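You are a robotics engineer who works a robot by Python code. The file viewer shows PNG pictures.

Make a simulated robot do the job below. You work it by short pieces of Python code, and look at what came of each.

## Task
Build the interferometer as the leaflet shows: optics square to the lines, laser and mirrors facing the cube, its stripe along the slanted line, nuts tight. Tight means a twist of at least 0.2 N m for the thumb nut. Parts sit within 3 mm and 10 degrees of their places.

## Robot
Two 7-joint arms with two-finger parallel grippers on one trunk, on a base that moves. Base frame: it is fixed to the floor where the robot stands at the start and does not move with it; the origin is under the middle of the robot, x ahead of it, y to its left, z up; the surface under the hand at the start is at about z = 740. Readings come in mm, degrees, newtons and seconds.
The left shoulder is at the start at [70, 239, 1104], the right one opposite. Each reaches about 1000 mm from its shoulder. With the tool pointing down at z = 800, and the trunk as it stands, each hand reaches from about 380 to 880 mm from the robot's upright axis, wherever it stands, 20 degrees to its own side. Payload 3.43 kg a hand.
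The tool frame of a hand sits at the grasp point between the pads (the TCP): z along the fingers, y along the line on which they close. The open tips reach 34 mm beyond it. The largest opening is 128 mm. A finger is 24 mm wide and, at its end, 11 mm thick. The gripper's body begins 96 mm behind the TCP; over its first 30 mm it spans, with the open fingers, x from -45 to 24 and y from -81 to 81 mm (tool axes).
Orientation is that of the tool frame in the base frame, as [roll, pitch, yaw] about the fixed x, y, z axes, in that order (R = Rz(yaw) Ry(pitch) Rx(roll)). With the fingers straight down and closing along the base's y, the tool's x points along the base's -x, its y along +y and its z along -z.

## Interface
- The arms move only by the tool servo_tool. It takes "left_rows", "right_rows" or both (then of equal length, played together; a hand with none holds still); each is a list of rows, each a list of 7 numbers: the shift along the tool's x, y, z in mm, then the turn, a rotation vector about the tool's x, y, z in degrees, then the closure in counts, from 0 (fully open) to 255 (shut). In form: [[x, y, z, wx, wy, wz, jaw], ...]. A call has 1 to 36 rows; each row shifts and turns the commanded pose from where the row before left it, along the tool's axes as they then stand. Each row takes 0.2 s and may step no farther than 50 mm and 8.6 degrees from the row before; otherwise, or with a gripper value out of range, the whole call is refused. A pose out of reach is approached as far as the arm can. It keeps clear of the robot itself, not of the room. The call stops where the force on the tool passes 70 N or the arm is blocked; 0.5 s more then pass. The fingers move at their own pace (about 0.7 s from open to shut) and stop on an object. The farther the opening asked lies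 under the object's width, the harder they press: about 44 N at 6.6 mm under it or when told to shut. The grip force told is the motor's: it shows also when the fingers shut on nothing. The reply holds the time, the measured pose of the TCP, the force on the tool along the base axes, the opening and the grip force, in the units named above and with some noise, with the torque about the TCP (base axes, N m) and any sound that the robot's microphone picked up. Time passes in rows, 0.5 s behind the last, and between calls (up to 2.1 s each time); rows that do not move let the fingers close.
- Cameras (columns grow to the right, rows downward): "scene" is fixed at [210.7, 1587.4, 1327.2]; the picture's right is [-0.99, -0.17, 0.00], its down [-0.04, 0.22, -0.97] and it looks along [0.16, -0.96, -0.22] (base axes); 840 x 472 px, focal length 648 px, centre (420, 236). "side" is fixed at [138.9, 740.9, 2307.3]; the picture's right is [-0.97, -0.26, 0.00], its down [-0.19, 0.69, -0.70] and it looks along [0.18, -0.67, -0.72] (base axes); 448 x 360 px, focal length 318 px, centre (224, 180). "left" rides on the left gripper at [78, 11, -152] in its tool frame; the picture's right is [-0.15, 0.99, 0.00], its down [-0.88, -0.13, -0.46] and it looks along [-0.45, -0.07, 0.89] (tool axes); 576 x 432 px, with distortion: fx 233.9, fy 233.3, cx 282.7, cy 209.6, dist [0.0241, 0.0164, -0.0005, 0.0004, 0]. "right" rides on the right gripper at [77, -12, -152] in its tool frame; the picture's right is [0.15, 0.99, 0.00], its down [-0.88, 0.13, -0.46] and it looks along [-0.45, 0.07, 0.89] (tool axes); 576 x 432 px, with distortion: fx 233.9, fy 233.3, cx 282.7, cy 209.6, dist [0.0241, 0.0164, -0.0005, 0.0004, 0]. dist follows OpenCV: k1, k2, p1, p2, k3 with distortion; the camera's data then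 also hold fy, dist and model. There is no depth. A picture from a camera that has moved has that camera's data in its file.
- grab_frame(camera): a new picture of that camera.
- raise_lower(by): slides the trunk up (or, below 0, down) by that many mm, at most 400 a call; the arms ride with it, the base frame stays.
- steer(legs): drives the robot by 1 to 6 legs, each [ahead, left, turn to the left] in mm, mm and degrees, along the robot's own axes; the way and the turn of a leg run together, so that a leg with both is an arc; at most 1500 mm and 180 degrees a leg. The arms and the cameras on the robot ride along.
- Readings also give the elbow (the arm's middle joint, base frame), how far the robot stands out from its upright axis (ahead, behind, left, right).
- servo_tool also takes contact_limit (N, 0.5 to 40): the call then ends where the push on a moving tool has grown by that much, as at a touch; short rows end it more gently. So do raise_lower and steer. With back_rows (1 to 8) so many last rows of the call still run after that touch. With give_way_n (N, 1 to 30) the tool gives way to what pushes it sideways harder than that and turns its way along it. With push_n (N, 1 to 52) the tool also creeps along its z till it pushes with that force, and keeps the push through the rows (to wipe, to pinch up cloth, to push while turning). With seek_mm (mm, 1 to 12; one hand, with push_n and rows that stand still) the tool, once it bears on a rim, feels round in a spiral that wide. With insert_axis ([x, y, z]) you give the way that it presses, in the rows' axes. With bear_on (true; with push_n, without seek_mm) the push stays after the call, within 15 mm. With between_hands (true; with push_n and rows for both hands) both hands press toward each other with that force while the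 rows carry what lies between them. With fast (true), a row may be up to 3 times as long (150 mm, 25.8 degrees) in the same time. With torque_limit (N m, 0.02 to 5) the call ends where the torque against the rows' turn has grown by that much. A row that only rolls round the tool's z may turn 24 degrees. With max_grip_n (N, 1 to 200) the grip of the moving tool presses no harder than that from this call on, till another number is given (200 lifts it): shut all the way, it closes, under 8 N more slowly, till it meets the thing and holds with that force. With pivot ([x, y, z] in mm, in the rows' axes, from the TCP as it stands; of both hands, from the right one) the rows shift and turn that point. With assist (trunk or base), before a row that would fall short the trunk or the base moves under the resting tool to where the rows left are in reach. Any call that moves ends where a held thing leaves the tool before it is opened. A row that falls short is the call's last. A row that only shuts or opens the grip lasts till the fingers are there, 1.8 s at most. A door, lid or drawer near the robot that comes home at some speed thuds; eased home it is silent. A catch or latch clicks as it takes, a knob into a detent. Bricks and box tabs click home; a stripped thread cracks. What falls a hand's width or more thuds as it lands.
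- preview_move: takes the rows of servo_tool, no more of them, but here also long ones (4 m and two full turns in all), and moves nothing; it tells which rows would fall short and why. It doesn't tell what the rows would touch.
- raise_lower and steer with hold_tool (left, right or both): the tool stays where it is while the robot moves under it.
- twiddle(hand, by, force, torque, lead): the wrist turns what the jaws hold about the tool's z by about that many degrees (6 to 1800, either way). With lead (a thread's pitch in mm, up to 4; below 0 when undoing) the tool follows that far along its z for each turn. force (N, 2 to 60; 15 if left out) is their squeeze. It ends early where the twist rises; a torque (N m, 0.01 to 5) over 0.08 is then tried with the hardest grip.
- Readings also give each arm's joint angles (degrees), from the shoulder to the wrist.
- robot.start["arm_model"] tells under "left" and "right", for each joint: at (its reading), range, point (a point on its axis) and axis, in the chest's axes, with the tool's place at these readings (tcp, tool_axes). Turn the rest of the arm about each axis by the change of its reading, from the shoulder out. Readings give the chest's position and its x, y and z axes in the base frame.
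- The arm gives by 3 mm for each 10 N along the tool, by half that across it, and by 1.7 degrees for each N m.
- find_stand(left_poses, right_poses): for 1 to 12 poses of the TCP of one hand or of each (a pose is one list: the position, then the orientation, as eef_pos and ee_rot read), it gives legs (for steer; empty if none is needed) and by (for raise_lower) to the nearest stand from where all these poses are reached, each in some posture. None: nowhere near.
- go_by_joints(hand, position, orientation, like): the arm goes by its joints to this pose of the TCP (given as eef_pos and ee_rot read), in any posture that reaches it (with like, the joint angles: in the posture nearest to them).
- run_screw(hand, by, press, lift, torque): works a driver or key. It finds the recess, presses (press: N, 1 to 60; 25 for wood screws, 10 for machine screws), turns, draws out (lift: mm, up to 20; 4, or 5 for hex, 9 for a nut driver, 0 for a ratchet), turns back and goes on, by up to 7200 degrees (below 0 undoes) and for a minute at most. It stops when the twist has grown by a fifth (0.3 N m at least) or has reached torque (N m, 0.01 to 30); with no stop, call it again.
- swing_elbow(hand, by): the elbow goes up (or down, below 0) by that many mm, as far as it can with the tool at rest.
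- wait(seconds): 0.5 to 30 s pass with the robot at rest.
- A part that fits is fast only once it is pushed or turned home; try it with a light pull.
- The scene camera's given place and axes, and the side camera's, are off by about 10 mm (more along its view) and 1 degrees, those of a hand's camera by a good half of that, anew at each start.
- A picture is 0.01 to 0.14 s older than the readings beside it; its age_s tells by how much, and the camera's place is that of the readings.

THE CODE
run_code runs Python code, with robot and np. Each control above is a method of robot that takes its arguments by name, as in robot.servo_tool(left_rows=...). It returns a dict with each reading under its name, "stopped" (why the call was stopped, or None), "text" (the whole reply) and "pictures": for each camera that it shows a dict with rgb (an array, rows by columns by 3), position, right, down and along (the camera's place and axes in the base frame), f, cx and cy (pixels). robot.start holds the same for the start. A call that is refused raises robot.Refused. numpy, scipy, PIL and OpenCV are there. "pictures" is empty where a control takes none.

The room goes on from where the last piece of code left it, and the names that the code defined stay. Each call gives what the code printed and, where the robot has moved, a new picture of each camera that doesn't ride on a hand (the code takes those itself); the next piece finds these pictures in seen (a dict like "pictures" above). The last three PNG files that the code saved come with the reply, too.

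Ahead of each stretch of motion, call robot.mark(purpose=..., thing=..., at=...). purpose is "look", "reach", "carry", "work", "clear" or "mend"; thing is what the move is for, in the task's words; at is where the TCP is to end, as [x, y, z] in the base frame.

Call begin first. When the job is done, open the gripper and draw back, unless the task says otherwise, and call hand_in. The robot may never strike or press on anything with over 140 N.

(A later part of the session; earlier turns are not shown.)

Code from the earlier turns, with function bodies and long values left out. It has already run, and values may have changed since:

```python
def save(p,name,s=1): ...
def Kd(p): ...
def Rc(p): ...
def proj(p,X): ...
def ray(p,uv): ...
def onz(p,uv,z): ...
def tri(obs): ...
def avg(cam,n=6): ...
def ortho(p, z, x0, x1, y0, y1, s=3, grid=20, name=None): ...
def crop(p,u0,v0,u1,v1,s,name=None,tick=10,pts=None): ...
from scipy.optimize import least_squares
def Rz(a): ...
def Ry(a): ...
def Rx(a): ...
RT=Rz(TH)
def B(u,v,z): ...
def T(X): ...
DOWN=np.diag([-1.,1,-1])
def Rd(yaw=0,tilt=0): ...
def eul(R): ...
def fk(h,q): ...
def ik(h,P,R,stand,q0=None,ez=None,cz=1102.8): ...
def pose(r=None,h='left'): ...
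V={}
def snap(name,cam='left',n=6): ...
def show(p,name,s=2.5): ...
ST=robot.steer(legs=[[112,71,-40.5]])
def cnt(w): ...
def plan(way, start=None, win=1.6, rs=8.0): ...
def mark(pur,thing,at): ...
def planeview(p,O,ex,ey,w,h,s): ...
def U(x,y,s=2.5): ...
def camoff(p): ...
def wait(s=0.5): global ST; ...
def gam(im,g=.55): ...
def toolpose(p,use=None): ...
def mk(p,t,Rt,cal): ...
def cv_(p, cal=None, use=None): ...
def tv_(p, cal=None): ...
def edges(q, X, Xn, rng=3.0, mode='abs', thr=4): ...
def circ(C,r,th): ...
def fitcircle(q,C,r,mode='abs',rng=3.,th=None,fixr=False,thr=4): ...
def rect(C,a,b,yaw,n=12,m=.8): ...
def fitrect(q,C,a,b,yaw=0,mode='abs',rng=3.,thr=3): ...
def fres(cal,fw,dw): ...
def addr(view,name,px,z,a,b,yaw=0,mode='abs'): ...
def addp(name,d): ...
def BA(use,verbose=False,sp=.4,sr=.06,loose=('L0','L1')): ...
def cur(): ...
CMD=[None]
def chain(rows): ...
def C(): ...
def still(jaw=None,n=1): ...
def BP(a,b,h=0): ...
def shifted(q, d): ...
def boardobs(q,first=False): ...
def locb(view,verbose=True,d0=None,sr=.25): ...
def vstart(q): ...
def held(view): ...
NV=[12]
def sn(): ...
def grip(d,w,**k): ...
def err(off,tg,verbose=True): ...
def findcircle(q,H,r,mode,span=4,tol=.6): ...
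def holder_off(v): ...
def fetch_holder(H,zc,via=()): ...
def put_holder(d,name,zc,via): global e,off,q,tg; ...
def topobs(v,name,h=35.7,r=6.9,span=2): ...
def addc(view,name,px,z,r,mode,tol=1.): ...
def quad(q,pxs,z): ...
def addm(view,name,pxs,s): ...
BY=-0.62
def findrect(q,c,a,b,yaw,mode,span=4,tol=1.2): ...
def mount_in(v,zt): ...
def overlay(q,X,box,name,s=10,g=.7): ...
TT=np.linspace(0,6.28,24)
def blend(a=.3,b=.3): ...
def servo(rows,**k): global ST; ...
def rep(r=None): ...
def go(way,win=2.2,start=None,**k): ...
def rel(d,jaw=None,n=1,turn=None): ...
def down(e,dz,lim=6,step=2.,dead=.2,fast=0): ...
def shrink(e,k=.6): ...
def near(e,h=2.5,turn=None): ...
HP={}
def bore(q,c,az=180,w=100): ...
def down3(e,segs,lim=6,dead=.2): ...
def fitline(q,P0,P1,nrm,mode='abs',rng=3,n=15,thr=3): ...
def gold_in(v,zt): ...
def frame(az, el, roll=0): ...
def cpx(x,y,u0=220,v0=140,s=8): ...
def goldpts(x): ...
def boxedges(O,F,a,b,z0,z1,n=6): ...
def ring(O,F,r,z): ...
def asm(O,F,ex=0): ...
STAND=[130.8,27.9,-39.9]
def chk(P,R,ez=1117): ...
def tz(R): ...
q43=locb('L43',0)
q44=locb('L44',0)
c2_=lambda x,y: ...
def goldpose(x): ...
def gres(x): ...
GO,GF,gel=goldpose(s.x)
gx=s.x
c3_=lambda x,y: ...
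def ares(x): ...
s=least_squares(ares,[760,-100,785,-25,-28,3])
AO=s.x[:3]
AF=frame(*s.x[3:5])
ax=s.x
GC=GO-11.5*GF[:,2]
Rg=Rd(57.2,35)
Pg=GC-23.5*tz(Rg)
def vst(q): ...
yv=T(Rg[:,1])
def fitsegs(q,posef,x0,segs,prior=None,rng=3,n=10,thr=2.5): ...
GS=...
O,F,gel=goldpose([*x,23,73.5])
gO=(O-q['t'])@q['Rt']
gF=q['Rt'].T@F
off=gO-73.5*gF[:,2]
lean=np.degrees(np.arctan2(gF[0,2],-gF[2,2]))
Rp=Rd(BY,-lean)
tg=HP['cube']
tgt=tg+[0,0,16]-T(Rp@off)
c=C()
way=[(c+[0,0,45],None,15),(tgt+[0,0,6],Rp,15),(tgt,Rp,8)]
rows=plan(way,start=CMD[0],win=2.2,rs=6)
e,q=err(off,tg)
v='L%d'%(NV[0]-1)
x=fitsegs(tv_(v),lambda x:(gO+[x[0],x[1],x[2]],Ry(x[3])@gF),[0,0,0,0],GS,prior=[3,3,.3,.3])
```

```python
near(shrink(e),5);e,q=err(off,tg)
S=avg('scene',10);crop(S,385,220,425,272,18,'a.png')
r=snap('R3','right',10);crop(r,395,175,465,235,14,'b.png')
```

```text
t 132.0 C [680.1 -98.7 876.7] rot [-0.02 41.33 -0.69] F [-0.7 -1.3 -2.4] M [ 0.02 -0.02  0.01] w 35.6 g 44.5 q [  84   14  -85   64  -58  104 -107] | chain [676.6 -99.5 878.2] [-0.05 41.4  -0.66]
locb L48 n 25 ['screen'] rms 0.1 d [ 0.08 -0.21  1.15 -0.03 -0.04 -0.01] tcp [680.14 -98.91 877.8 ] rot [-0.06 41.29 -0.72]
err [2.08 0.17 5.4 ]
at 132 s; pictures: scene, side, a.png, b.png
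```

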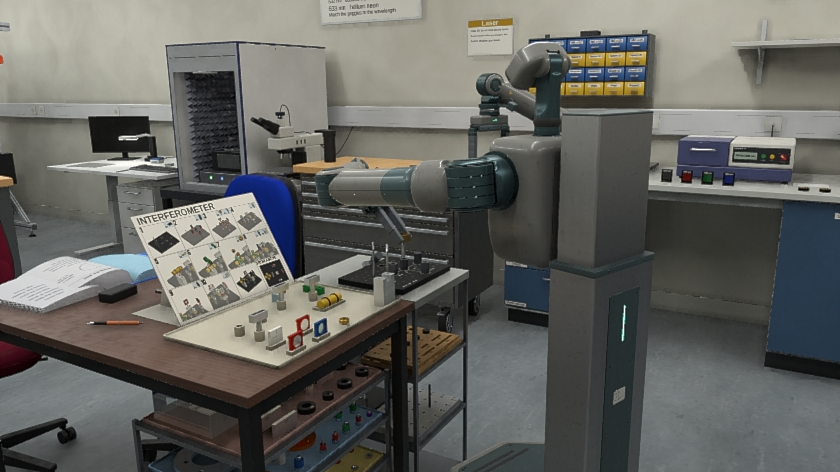

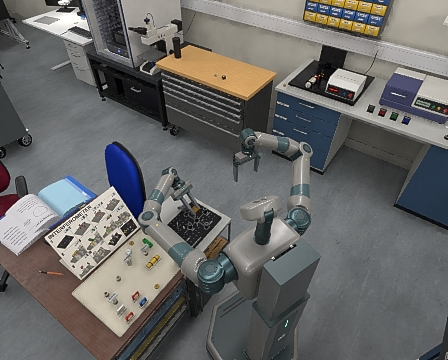

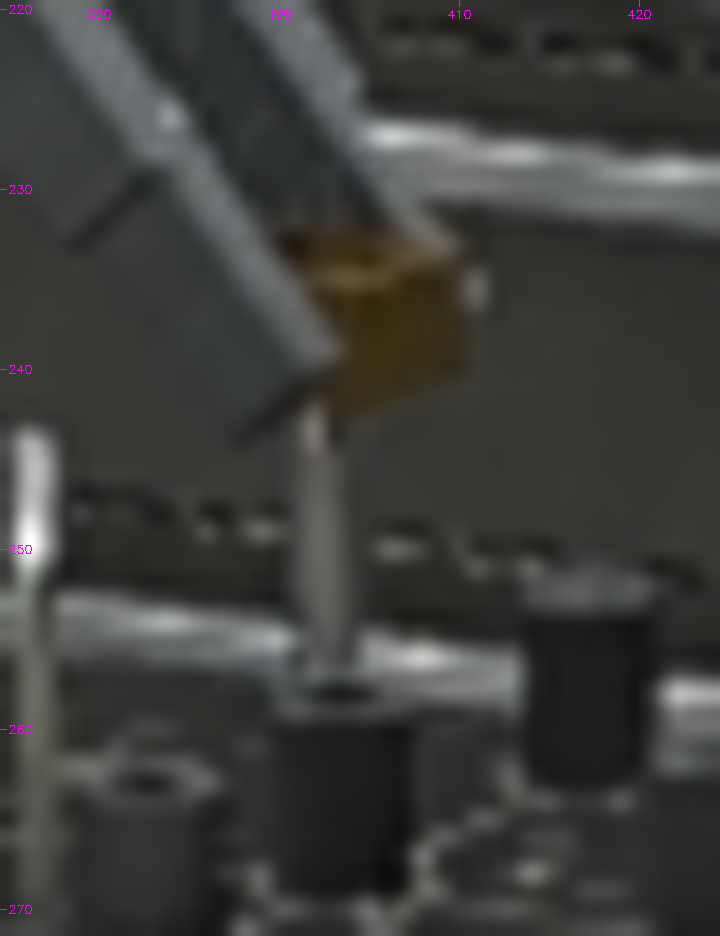

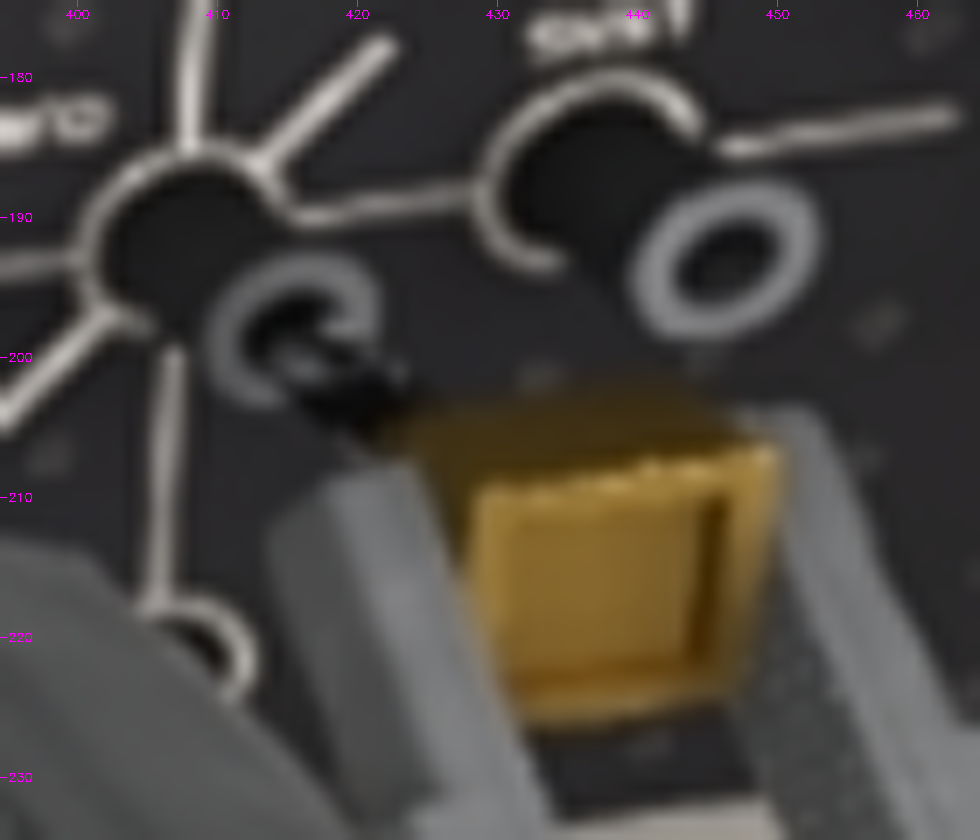

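```python
servo(rel((-1.8,-.1,-2),n=2));e,q=err(off,tg)
down3(shrink(e),[(10,2),(44,3)]);e,q=err(off,tg)
show(q,'a.png',2);crop(avg('scene'),375,220,435,275,14,'b.png')
```

```text
t 132.8 C [676.6 -99.8 875.3] rot [-0.1  41.4  -0.75] F [ 0.2 -0.2 -2.2] M [-0.   -0.05  0.  ] w 35.6 g 44.4 q [  84   14  -85   64  -58  104 -107] | chain [675.9 -99.4 875.7] [-0.04 41.38 -0.67]
locb L49 n 23 [] rms 0.1 d [ 1.49  0.36  0.57  0.03 -0.14 -0.  ] tcp [678.05 -99.39 875.89] rot [-0.06 41.26 -0.73]
err [ 0.02 -0.31  3.48]
t 137.2 C [ 675.9 -100.3  834.7] rot [-0.09 41.52 -0.73] F [0.  0.8 0.7] M [ 0.02  0.05 -0.02] w 35.6 g 43.9 q [  81   14  -88   63  -59  102 -110] | chain [676.1 -99.5 821.1] [-0.06 41.39 -0.69]
   > stopped in row 20 (left hand): the force on the tool changed by as much as was asked; the commanded pose now lies on the row's line, as far along as the tool got
locb L50 n 24 [] rms 0.07 d [ 1.72  0.42  0.45  0.11  0.02 -0.07] tcp [677.59 -99.89 835.15] rot [ 0.05 41.55 -0.69]
err [ -0.83  -0.68 -37.18]
at 137 s; pictures: scene, side, a.png, b.png
```

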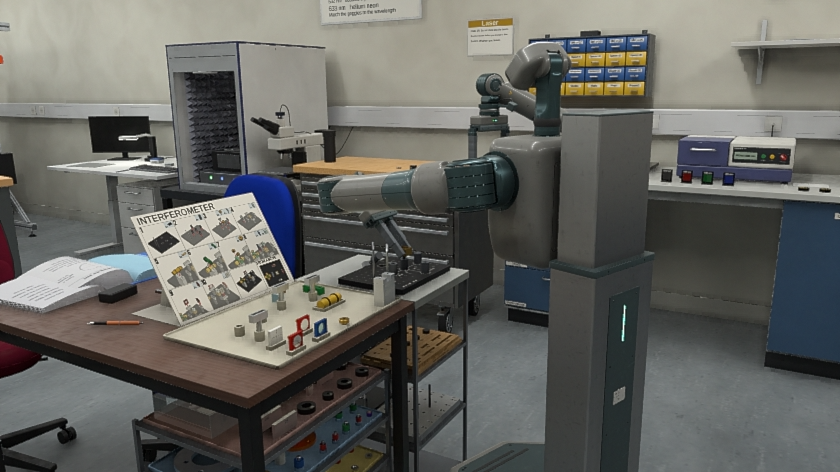

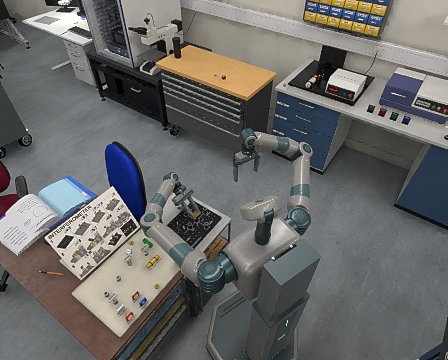

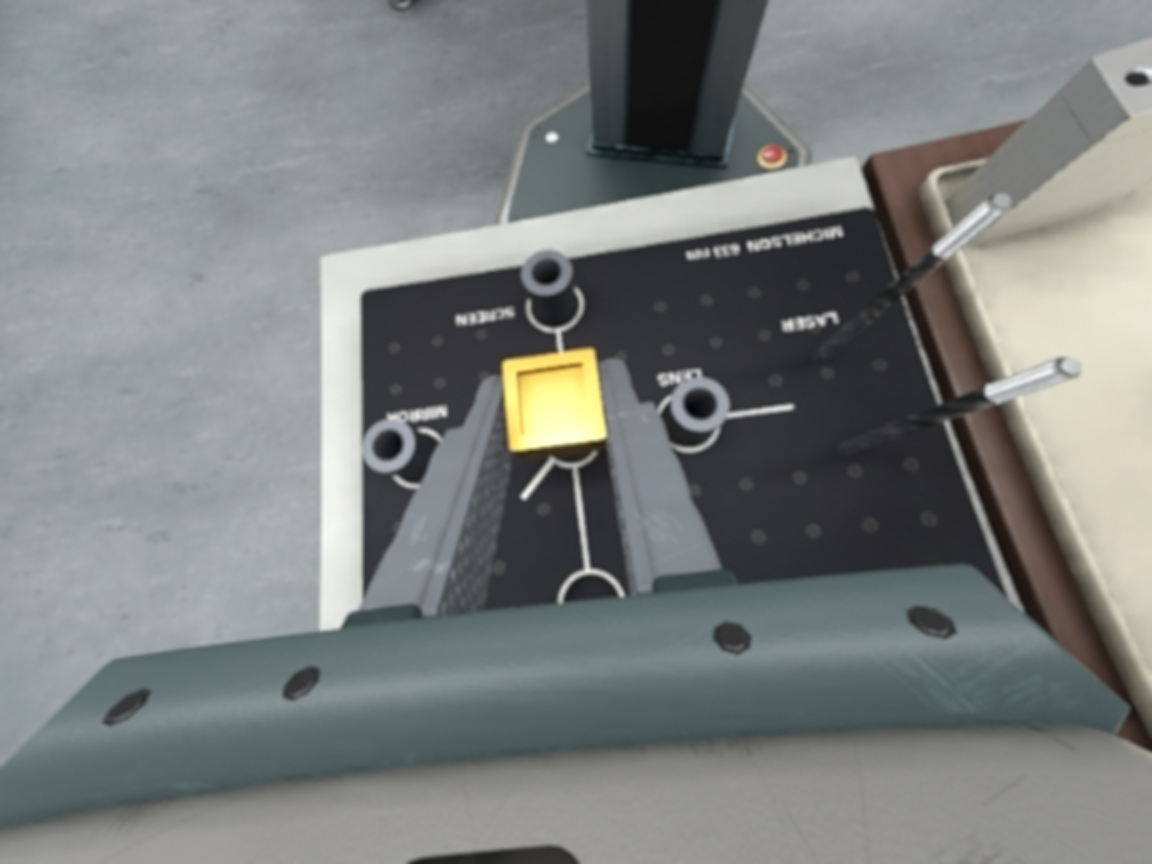

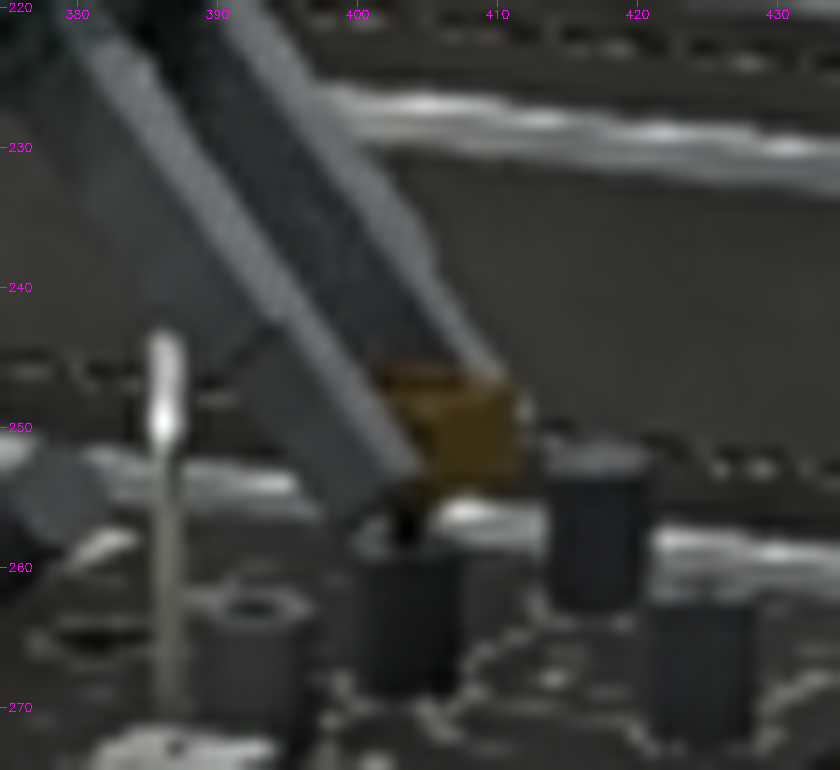

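```python
Ra=Rd(-25.7,-22); Ga=AO+20*AF[:,2]; Pa=Ga-22*tz(Ra)
chk(Pa,Ra);Rq=Rd(90,10.5);chk(np.array([850,-60,753])-22*tz(Rq),Rq)
qq,e_,pts=ik('left',B(758,-100,798),Rd(180,35),STAND,q0=[85,10,-90,45,-60,100,70],ez=1110);print(qq.round(),e_)
c=C();mark('clear','cube mount',c+[0,0,45]);servo(still(cnt(52)))
v=sn();q=locb(v);print(findrect(q,BP(0,0,70.2),36,36,0,'abs',2,2))
mark('mend','post holder',Pa)
go([(c+[12,0,48],None,20),(Pa+[0,0,80],Ra,30,cnt(46)),(Pa-42*tz(Ra),Ra,20)])
v=sn();q=locb(v);show(q,'a.png',2)
overlay(q,asm(AO,AF,9),(230,150,330,275),'b.png',9)
```

```text
[ 780. -116.  800.] [  92.   -3. -125.   36.  -49.   92. -154.] 0.0 elbow [ 641.   89. 1104.] wrist [ 860. -154. 1019.]
[850. -64. 775.] [  93.    7. -120.   53.  -74.   79.  -28.] 0.0 elbow [ 667.  156. 1114.] wrist [ 850. -107. 1007.]
[  91.    1. -130.   35.  -30.   95.   43.] 0.016055905802744932
t 137.8 C [675.6 -99.9 834.7] rot [-0.   41.54 -0.66] F [0.1 0.4 0.4] M [-0.04  0.02 -0.03] w 52.1 g 0.1 q [  81   14  -88   63  -59  102 -109] | chain [ 675.9 -100.3  834.7] [-0.06 41.42 -0.7 ]
   > left_mean force: [-0.06, 0.87, 0.23]
locb L51 n 25 [] rms 0.08 d [ 1.51  0.31  0.48  0.12 -0.09 -0.08] tcp [677.15 -99.56 835.18] rot [ 0.16 41.45 -0.62]
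(array([662.71, -99.66, 829.5 ]), array([36.2 , 36.22, -0.86]), np.float64(0.16), array([12, 11, 12, 12]))
aim [ 794.5  -122.64  838.87]
t 141.3 C [ 793.2 -124.8  839.9] rot [ -0.21  22.07 -25.79] F [-0.2 -1.5  0.1] M [ 0.01  0.   -0.04] w 45.8 g 0.0 q [  89   -1  -97   34  -74  104 -151] | chain [ 794.5 -122.6  838.9] [  0.   22.  -25.7]
locb L52 n 40 ['m2'] rms 0.08 d [ 1.54  1.42 -0.48 -0.04 -0.05 -0.03] tcp [ 794.7  -123.38  839.39] rot [ -0.23  22.01 -25.82]
at 141 s; pictures: scene, side, a.png, b.png
```

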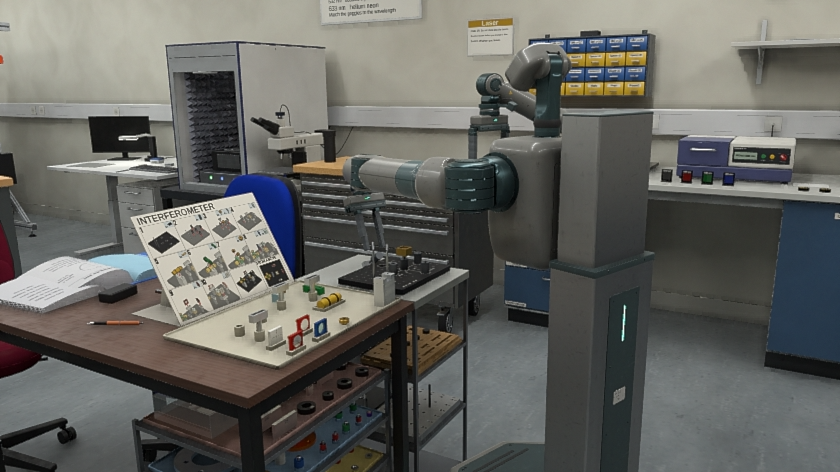

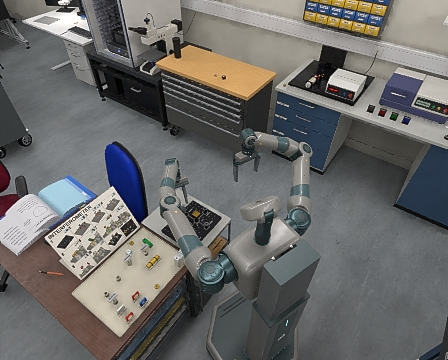

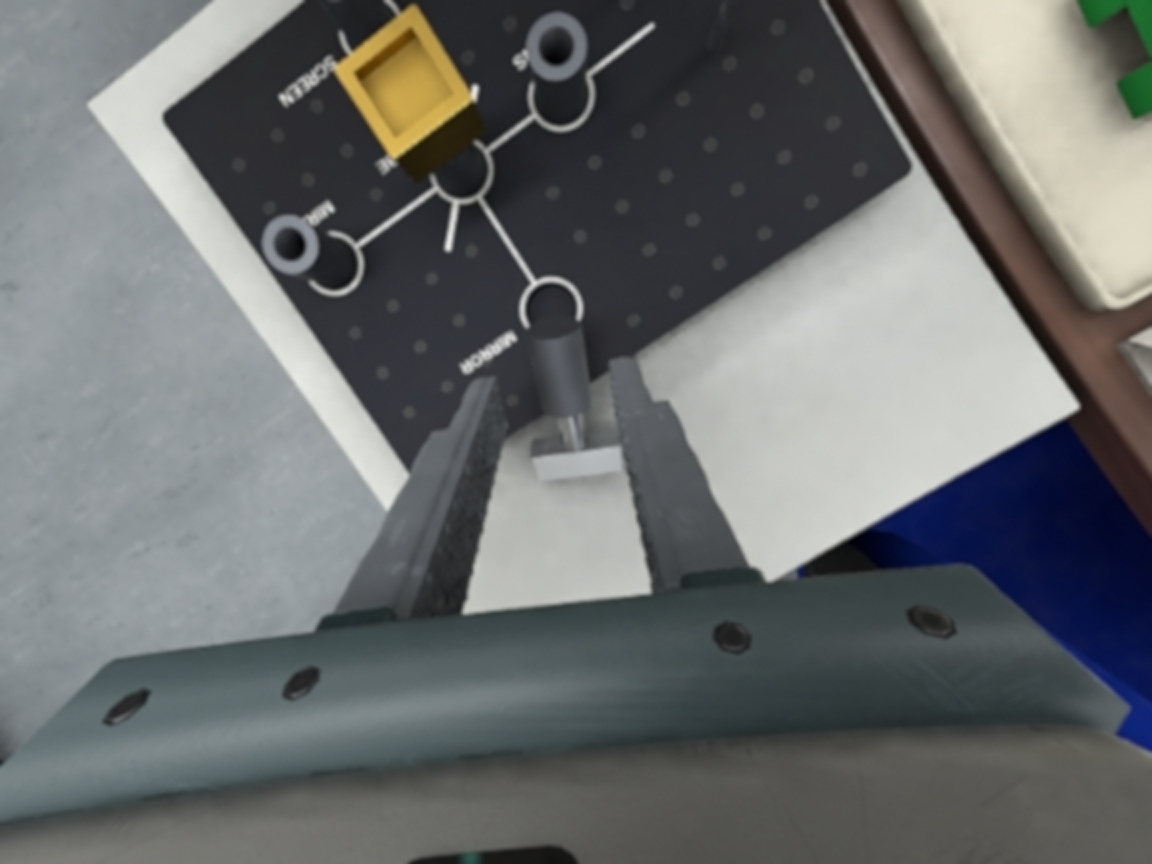

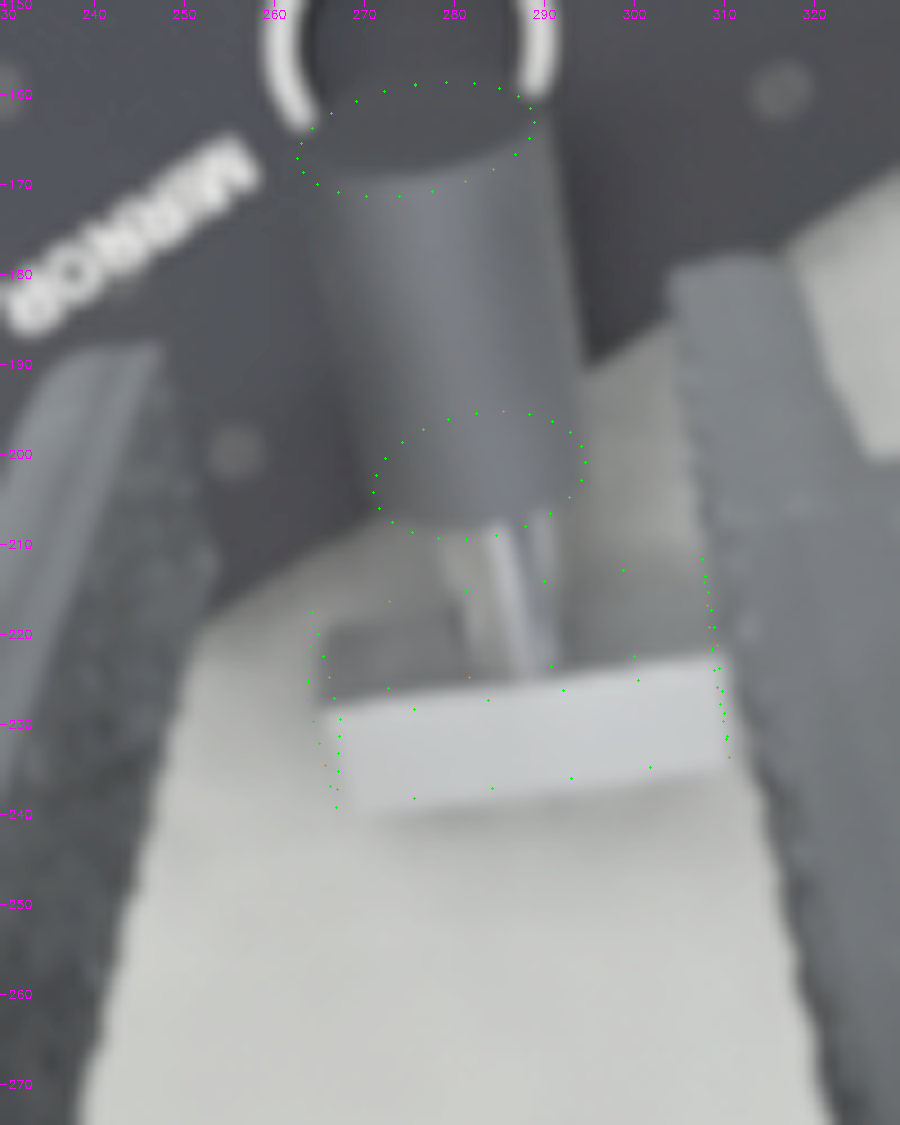

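```python
AO=AO-1.2*AF[:,2]+.5*AF[:,1];Ga=AO+21*AF[:,2]; Pa=Ga-23*tz(Ra)
go([(Pa,Ra,11)],win=1.6,start=vst(q))
v=sn();q=locb(v);g=(Ga-q['t'])@q['Rt'];print('grasp point in tool',g)
assert abs(g[0])<5 and abs(g[1])<6
grip(q['Rt']@np.array([0,.6*g[1],.6*(g[2]-22.5)]),36)
v=sn();q=locb(v);print('grasp point in tool',(Ga-q['t'])@q['Rt'])
overlay(q,asm(AO,AF,10),(225,160,335,285),'b.png',9)
```

```text
aim [ 780.73 -115.46  800.97]
t 142.7 C [ 779.2 -114.3  802.1] rot [ -0.24  22.05 -25.73] F [-0.5  0.9  0.4] M [ 0.01  0.01 -0.03] w 45.8 g 0.1 q [  86    3  -97   43  -75  100 -146] | chain [ 780.1 -115.4  800.7] [  0.   22.  -25.7]
locb L53 n 38 ['m1'] rms 0.08 d [ 0.01 -0.2  -0.1   0.01 -0.04 -0.13] tcp [ 779.23 -114.51  801.98] rot [ -0.21  22.02 -25.84]
grasp point in tool [-2.02 -0.14 23.28]
t 144.3 C [ 779.7 -113.7  800.9] rot [  0.32  21.96 -25.66] F [-0.1 -0.7 -0.2] M [ 0.02 -0.   -0.01] w 24.0 g 44.1 q [  86    3  -97   42  -75  100 -146] | chain [ 779.7 -115.   800.7] [ -0.06  22.01 -25.71]
   > left_mean force: [0.04, 0.1, 0.43]
locb L54 n 40 ['m1'] rms 0.07 d [ 0.09 -0.73 -0.04 -0.04 -0.05  0.05] tcp [ 779.8  -114.47  800.86] rot [  0.3   21.89 -25.61]
grasp point in tool [-1.09 -0.59 22.43]
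at 144 s; pictures: scene, side, b.png
```

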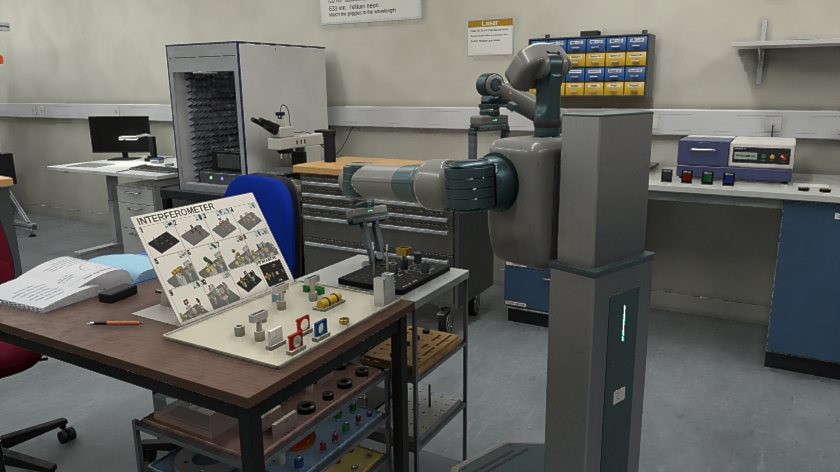

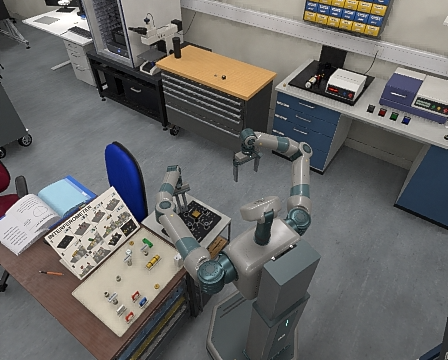

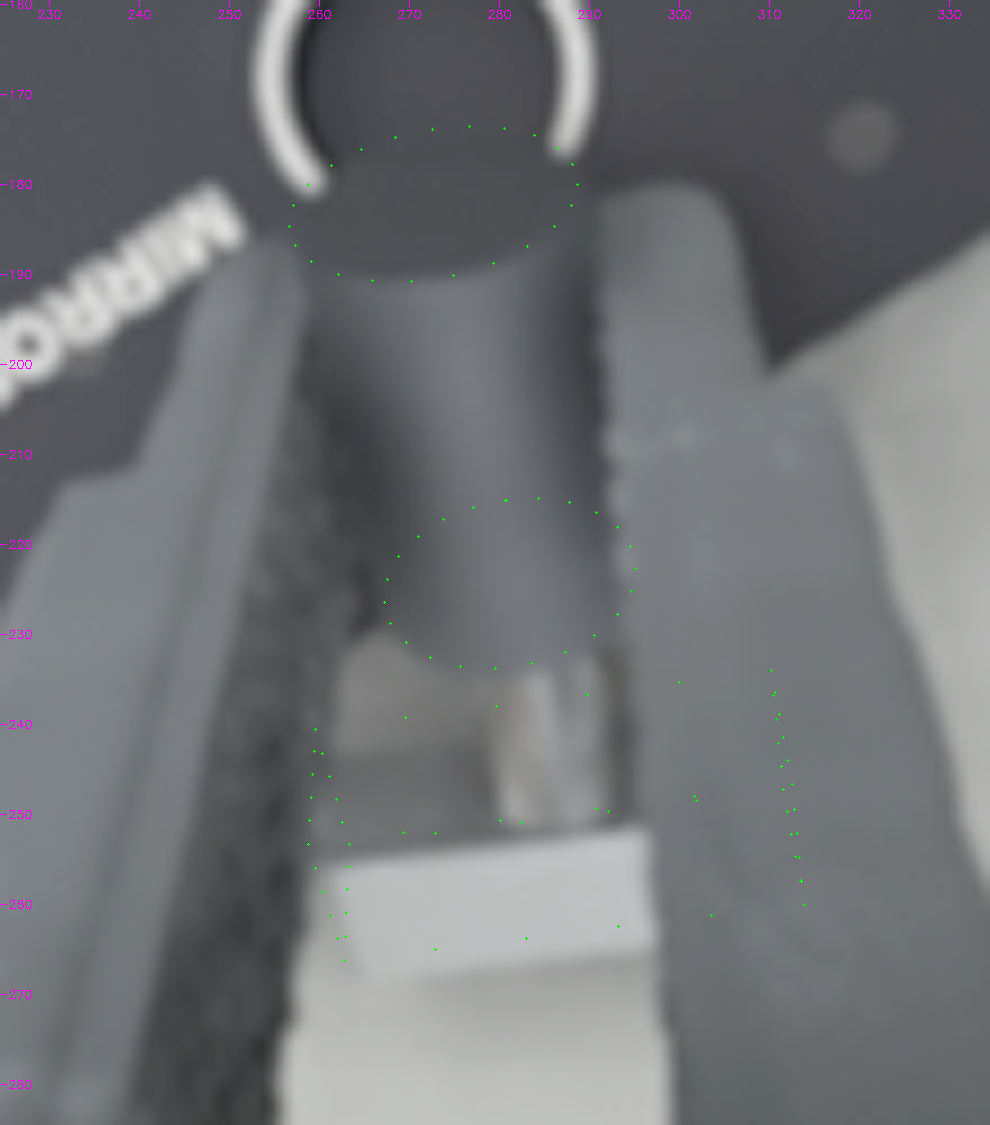

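```python
gt=np.array([-1,0,22.4]); G0=T(CMD[0][0]+CMD[0][1]@gt)
def at(G,R,o=None): return np.array(G,float)-T(R@(gt if o is None else o))
R1=Rd(-25.7,15);R2=Rd(90,15);R3=Rd(90,10.5)
way=[(at(G0+[0,0,9],R1),R1,10),(at((845,-70,786),R2),R2,15),(at((845,-70,762),R3),R3,10)]
mark('mend','post holder',at((845,-70,753),R3))
rows=plan(way,start=CMD[0],win=2.2,rs=7);print(len(rows),robot.preview_move(left_rows=rows)['text']);servo(rows)
v=sn();show(V[v],'a.png',2);assert ST['left_grip_width']>20
down3(np.zeros(2),[(16,1.3)],lim=4)
v=sn();q=locb(v);print(q['t']+q['Rt']@gt);show(q,'b.png',2)
```

```text
26 every row is in reach
t 150.1 C [844.4 -74.7 784.5] rot [ -0.21 -10.3   90.  ] F [ 0.7 -0.2 -1.2] M [-0.04  0.   -0.01] w 24.0 g 44.5 q [ 86  10 -97  56 -94  90 -24] | chain [845.  -75.1 783.8] [  0.  -10.5  90. ]
t 152.7 C [844.7 -74.1 775.7] rot [  0.02 -10.36  89.85] F [0.1 1.2 0. ] M [-0.04  0.02  0.04] w 24.0 g 43.8 q [ 85  10 -97  56 -94  90 -24] | chain [844.8 -75.  767.6] [ -0.05 -10.45  90.  ]
   > stopped in row 10 (left hand): the force on the tool changed by as much as was asked; the commanded pose now lies on the row's line, as far along as the tool got
locb L56 n 28 ['m1'] rms 0.11 d [ 0.84 -2.22  0.35  0.18 -0.2  -0.02] tcp [845.53 -76.28 776.06] rot [ -0.19 -10.54  89.87]
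[845.61 -71.2  754.22]
at 153 s; pictures: scene, side, a.png, b.png
```

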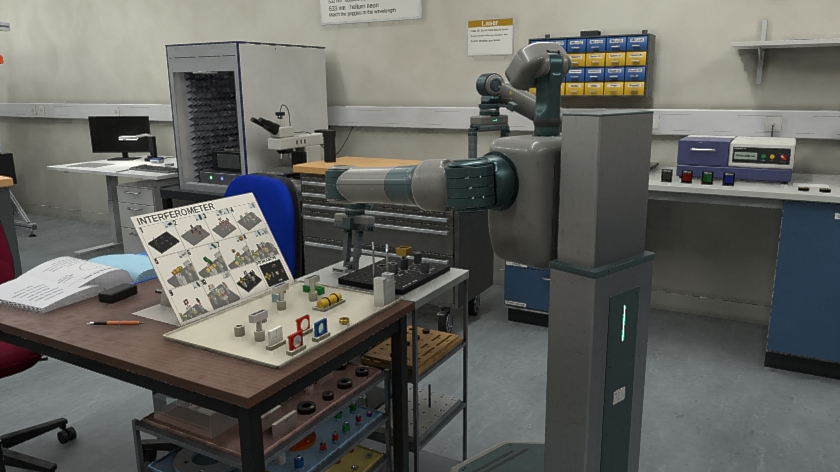

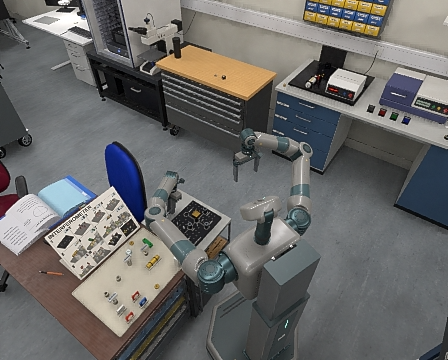

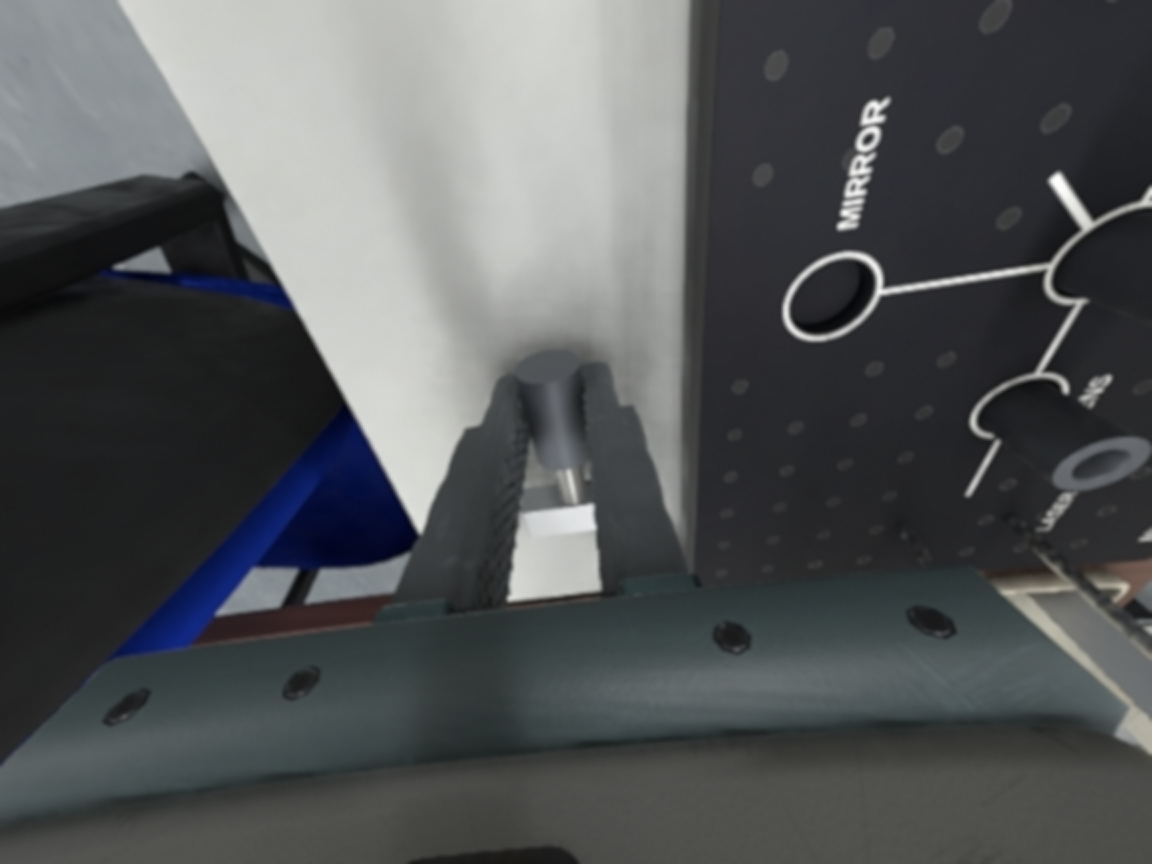

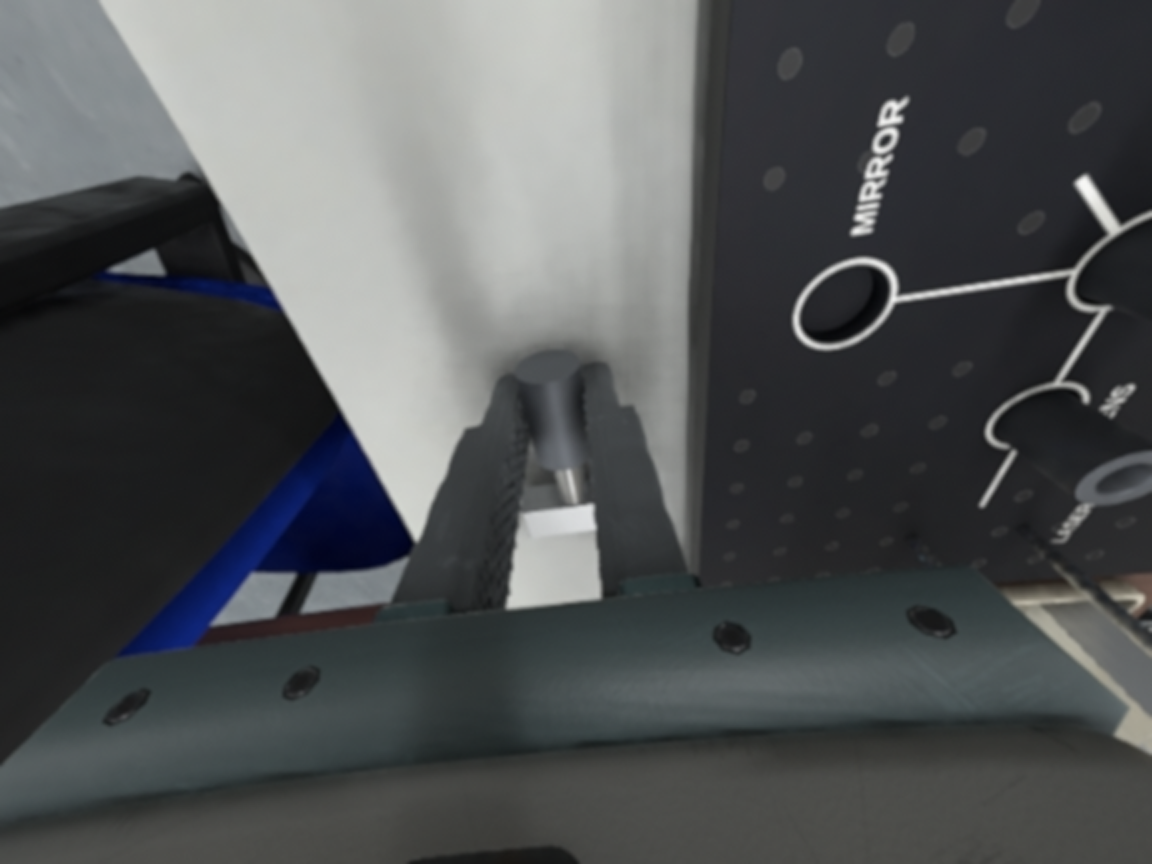

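```python
TIP=np.array([0,0,34.]);dv=T(CMD[0][0])-q['t']
servo(still(cnt(36)))
way=[]
for th_,z in((8,746.5),(-12,748),(-33,752),(-55,755.5)):
    R_=Rd(90,th_);way.append((at(np.array([845.6,-71.5,z])+dv,R_,TIP),R_,10))
mark('mend','post holder',way[-1][0])
rows=plan(way,start=CMD[0],win=2,rs=6);print(len(rows),robot.preview_move(left_rows=rows)['text']);servo(rows,contact_limit=8)
v=sn();q=locb(v);print('tip',q['t']+q['Rt']@TIP);show(q,'a.png',2)
AO=np.array([845.6,-92.2,752.3]);AF=frame(90,0)
overlay(q,asm(AO,AF,13),(225,150,335,310),'b.png',7)
```

```text
t 153.2 C [844.2 -74.2 775.4] rot [ -0.13 -10.31  89.87] F [ 0.  -0.6  1. ] M [ 0.   -0.01  0.04] w 35.9 g 0.0 q [ 85  10 -97  56 -94  90 -24] | chain [844.7 -74.1 775.7] [ -0.04 -10.43  89.96]
   > left_mean force: [0.01, -0.36, 0.38]
13 every row is in reach
t 157.1 C [843.9 -42.3 774.5] rot [-0.12 55.02 90.19] F [-0.1  0.3  0.1] M [-0.05 -0.01 -0.03] w 35.9 g 0.1 q [ 59  41 -68  81 -73  45 -51] | chain [844.8 -41.4 774.6] [-0. 55. 90.]
locb L57 n 30 ['cube', 'm1', 'm2'] rms 0.08 d [ 0.83  1.8   0.08  0.1   0.06 -0.13] tcp [844.69 -40.51 774.54] rot [-0.02 54.92 90.14]
tip [844.77 -68.34 755.  ]
at 157 s; pictures: scene, side, a.png, b.png
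```

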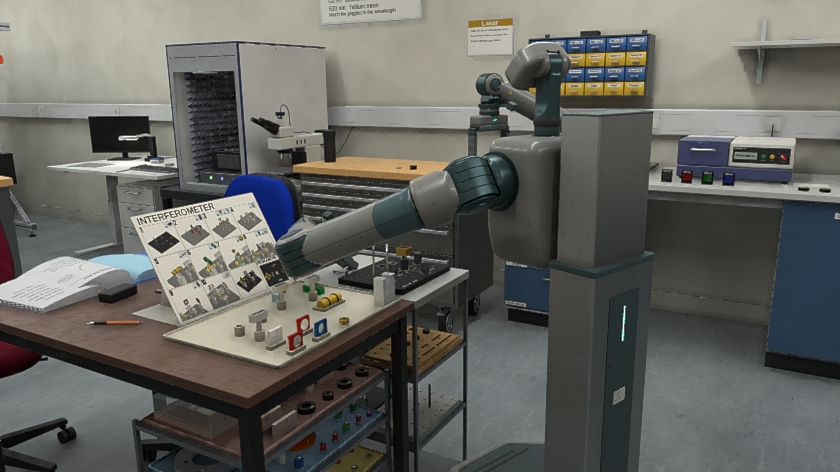

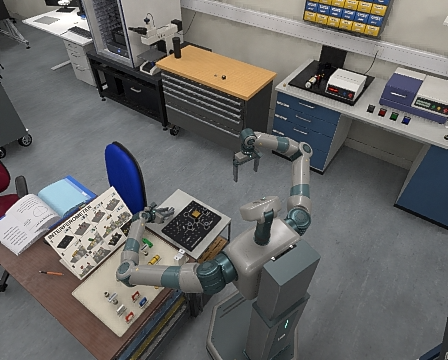

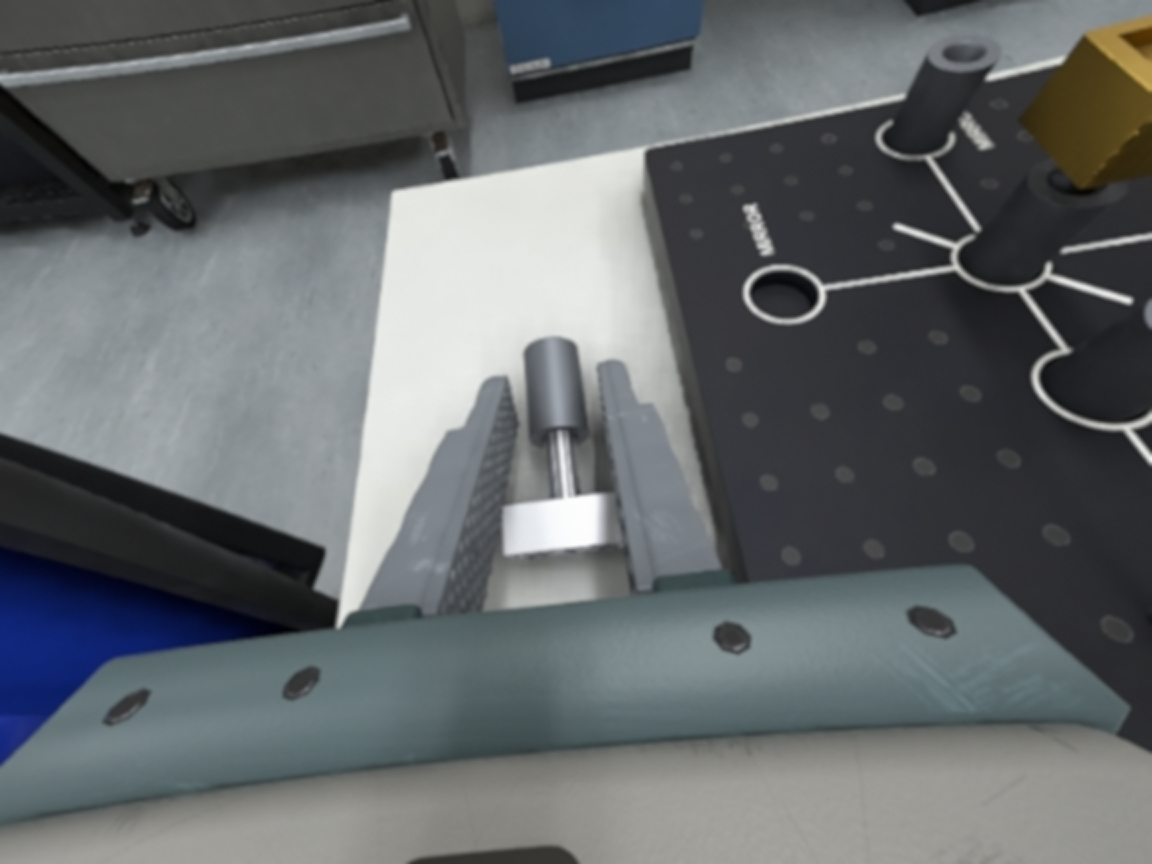

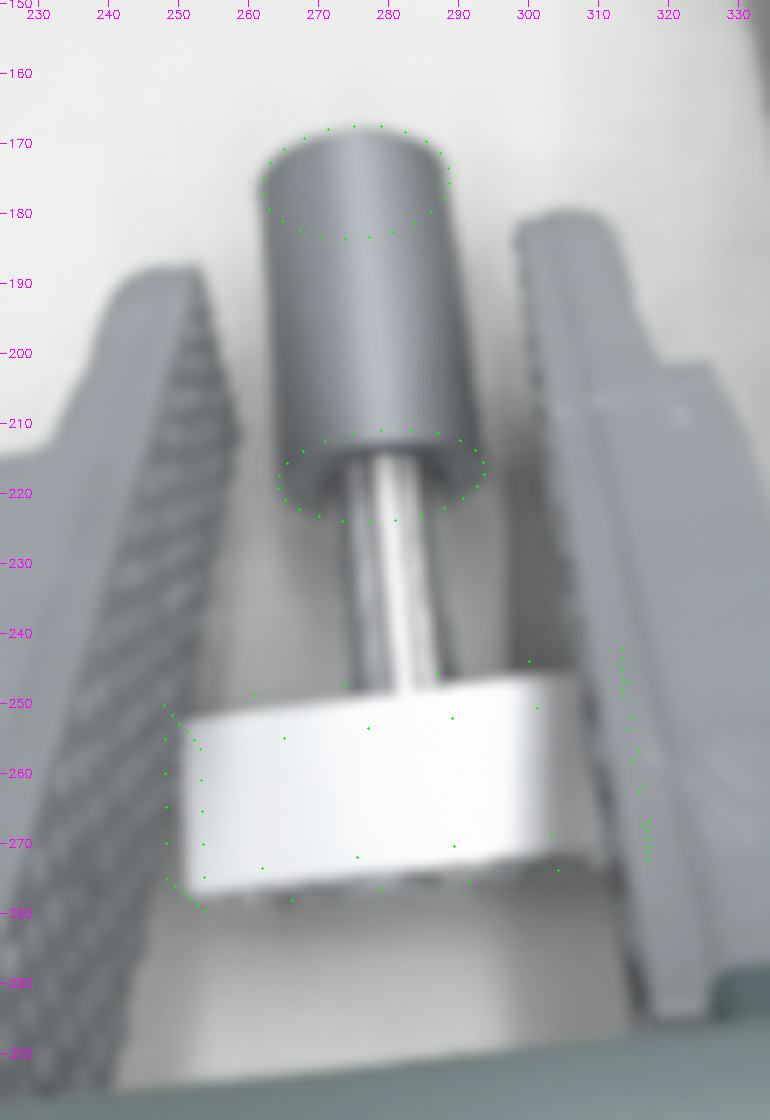

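```python
print('elbow',T(ST['left_elbow']))
grip((.4,-3.0,-1.3),34)
v=sn();q=locb(v);print('tip',q['t']+q['Rt']@TIP); assert 21<ST['left_grip_width']<26
def fitarc(q,O,F,r,z,th,dirs,mode='abs',rng=3):
    x=np.zeros(len(dirs));dirs=np.array(dirs,float)
    W=lambda x,th:O+x@dirs+circ([0,0,z],r,th)@F.T
    for it in range(3):
        m,nn,ok=edges(q,W(x,th),W(x,th+.01),rng if it==0 else 1.5,mode,2)
        s=least_squares(lambda x:((proj(q,W(x,th))-m)*nn).sum(1)*ok,x,loss='soft_l1',f_scale=.2);x=s.x
    print('arc',x,s.fun.std().round(2),ok.sum()); return x@dirs
AO=AO+fitarc(q,AO,AF,12,0.3,np.pi+np.linspace(-1.2,1.2,25),[[1,0,0],[0,1,0]])
AF=frame(eul(q['Rt']@DOWN)[2],0)
aO=(AO-q['t'])@q['Rt'];aF=q['Rt'].T@AF;print(aO,aF);vg=v
overlay(q,asm(AO,AF,13),(225,150,335,310),'b.png',7)
c=T(CMD[0][0]);R_=Rd(90,-45)
go([(c+[0,0,10],None,8),(c+[0,-4,42],R_,12)],win=1.6)
print('elbow',T(ST['left_elbow']))
ST=robot.swing_elbow(hand='left',by=float(1090-ST['left_elbow'][2]));rep();print('elbow',T(ST['left_elbow']));blend(1,.5)
```

```text
elbow [629.62 414.76 938.  ]
t 158.2 C [844.8 -43.9 772.8] rot [-0.05 54.94 90.03] F [-0.4  0.9 -0.1] M [-0.    0.01 -0.01] w 23.6 g 44.1 q [ 59  40 -68  81 -73  45 -52] | chain [844.9 -44.7 773.3] [-0.03 55.   90.05]
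   > left_mean force: [-0.14, 0.25, 0.04]
locb L58 n 29 ['cube', 'm1', 'm2'] rms 0.08 d [1.04 0.01 0.6  0.08 0.06 0.04] tcp [845.81 -43.9  773.45] rot [ 0.06 54.86 90.16]
tip [845.85 -71.71 753.88]
arc [ 0.57 -0.31] 0.08 25
[10.68 -0.28 51.92] [[-0.82  0.   -0.58]
 [-0.    1.    0.  ]
 [ 0.58  0.   -0.82]]
aim [844.85 -48.46 815.16]
t 160.6 C [845.5 -50.1 816.5] rot [ 0.02 44.77 90.28] F [ 0.4  0.  -1.6] M [-0.03  0.01 -0.03] w 23.6 g 44.1 q [ 69  40 -74  84 -81  53 -37] | chain [844.9 -48.5 815.2] [ 0. 45. 90.]
elbow [650.81 397.49 989.3 ]
t 162.3 C [845.9 -50.  816.9] rot [ 0.07 44.79 90.33] F [-0.3 -0.4 -1.7] M [-0.02  0.   -0.04] w 23.6 g 44.0 q [  90   39 -108   84  -55   34  -48] | chain [845.1 -49.  815.5] [ 0.01 44.94 90.07]
elbow [ 670.69  389.44 1095.7 ]
at 162 s; pictures: scene, side, b.png
```

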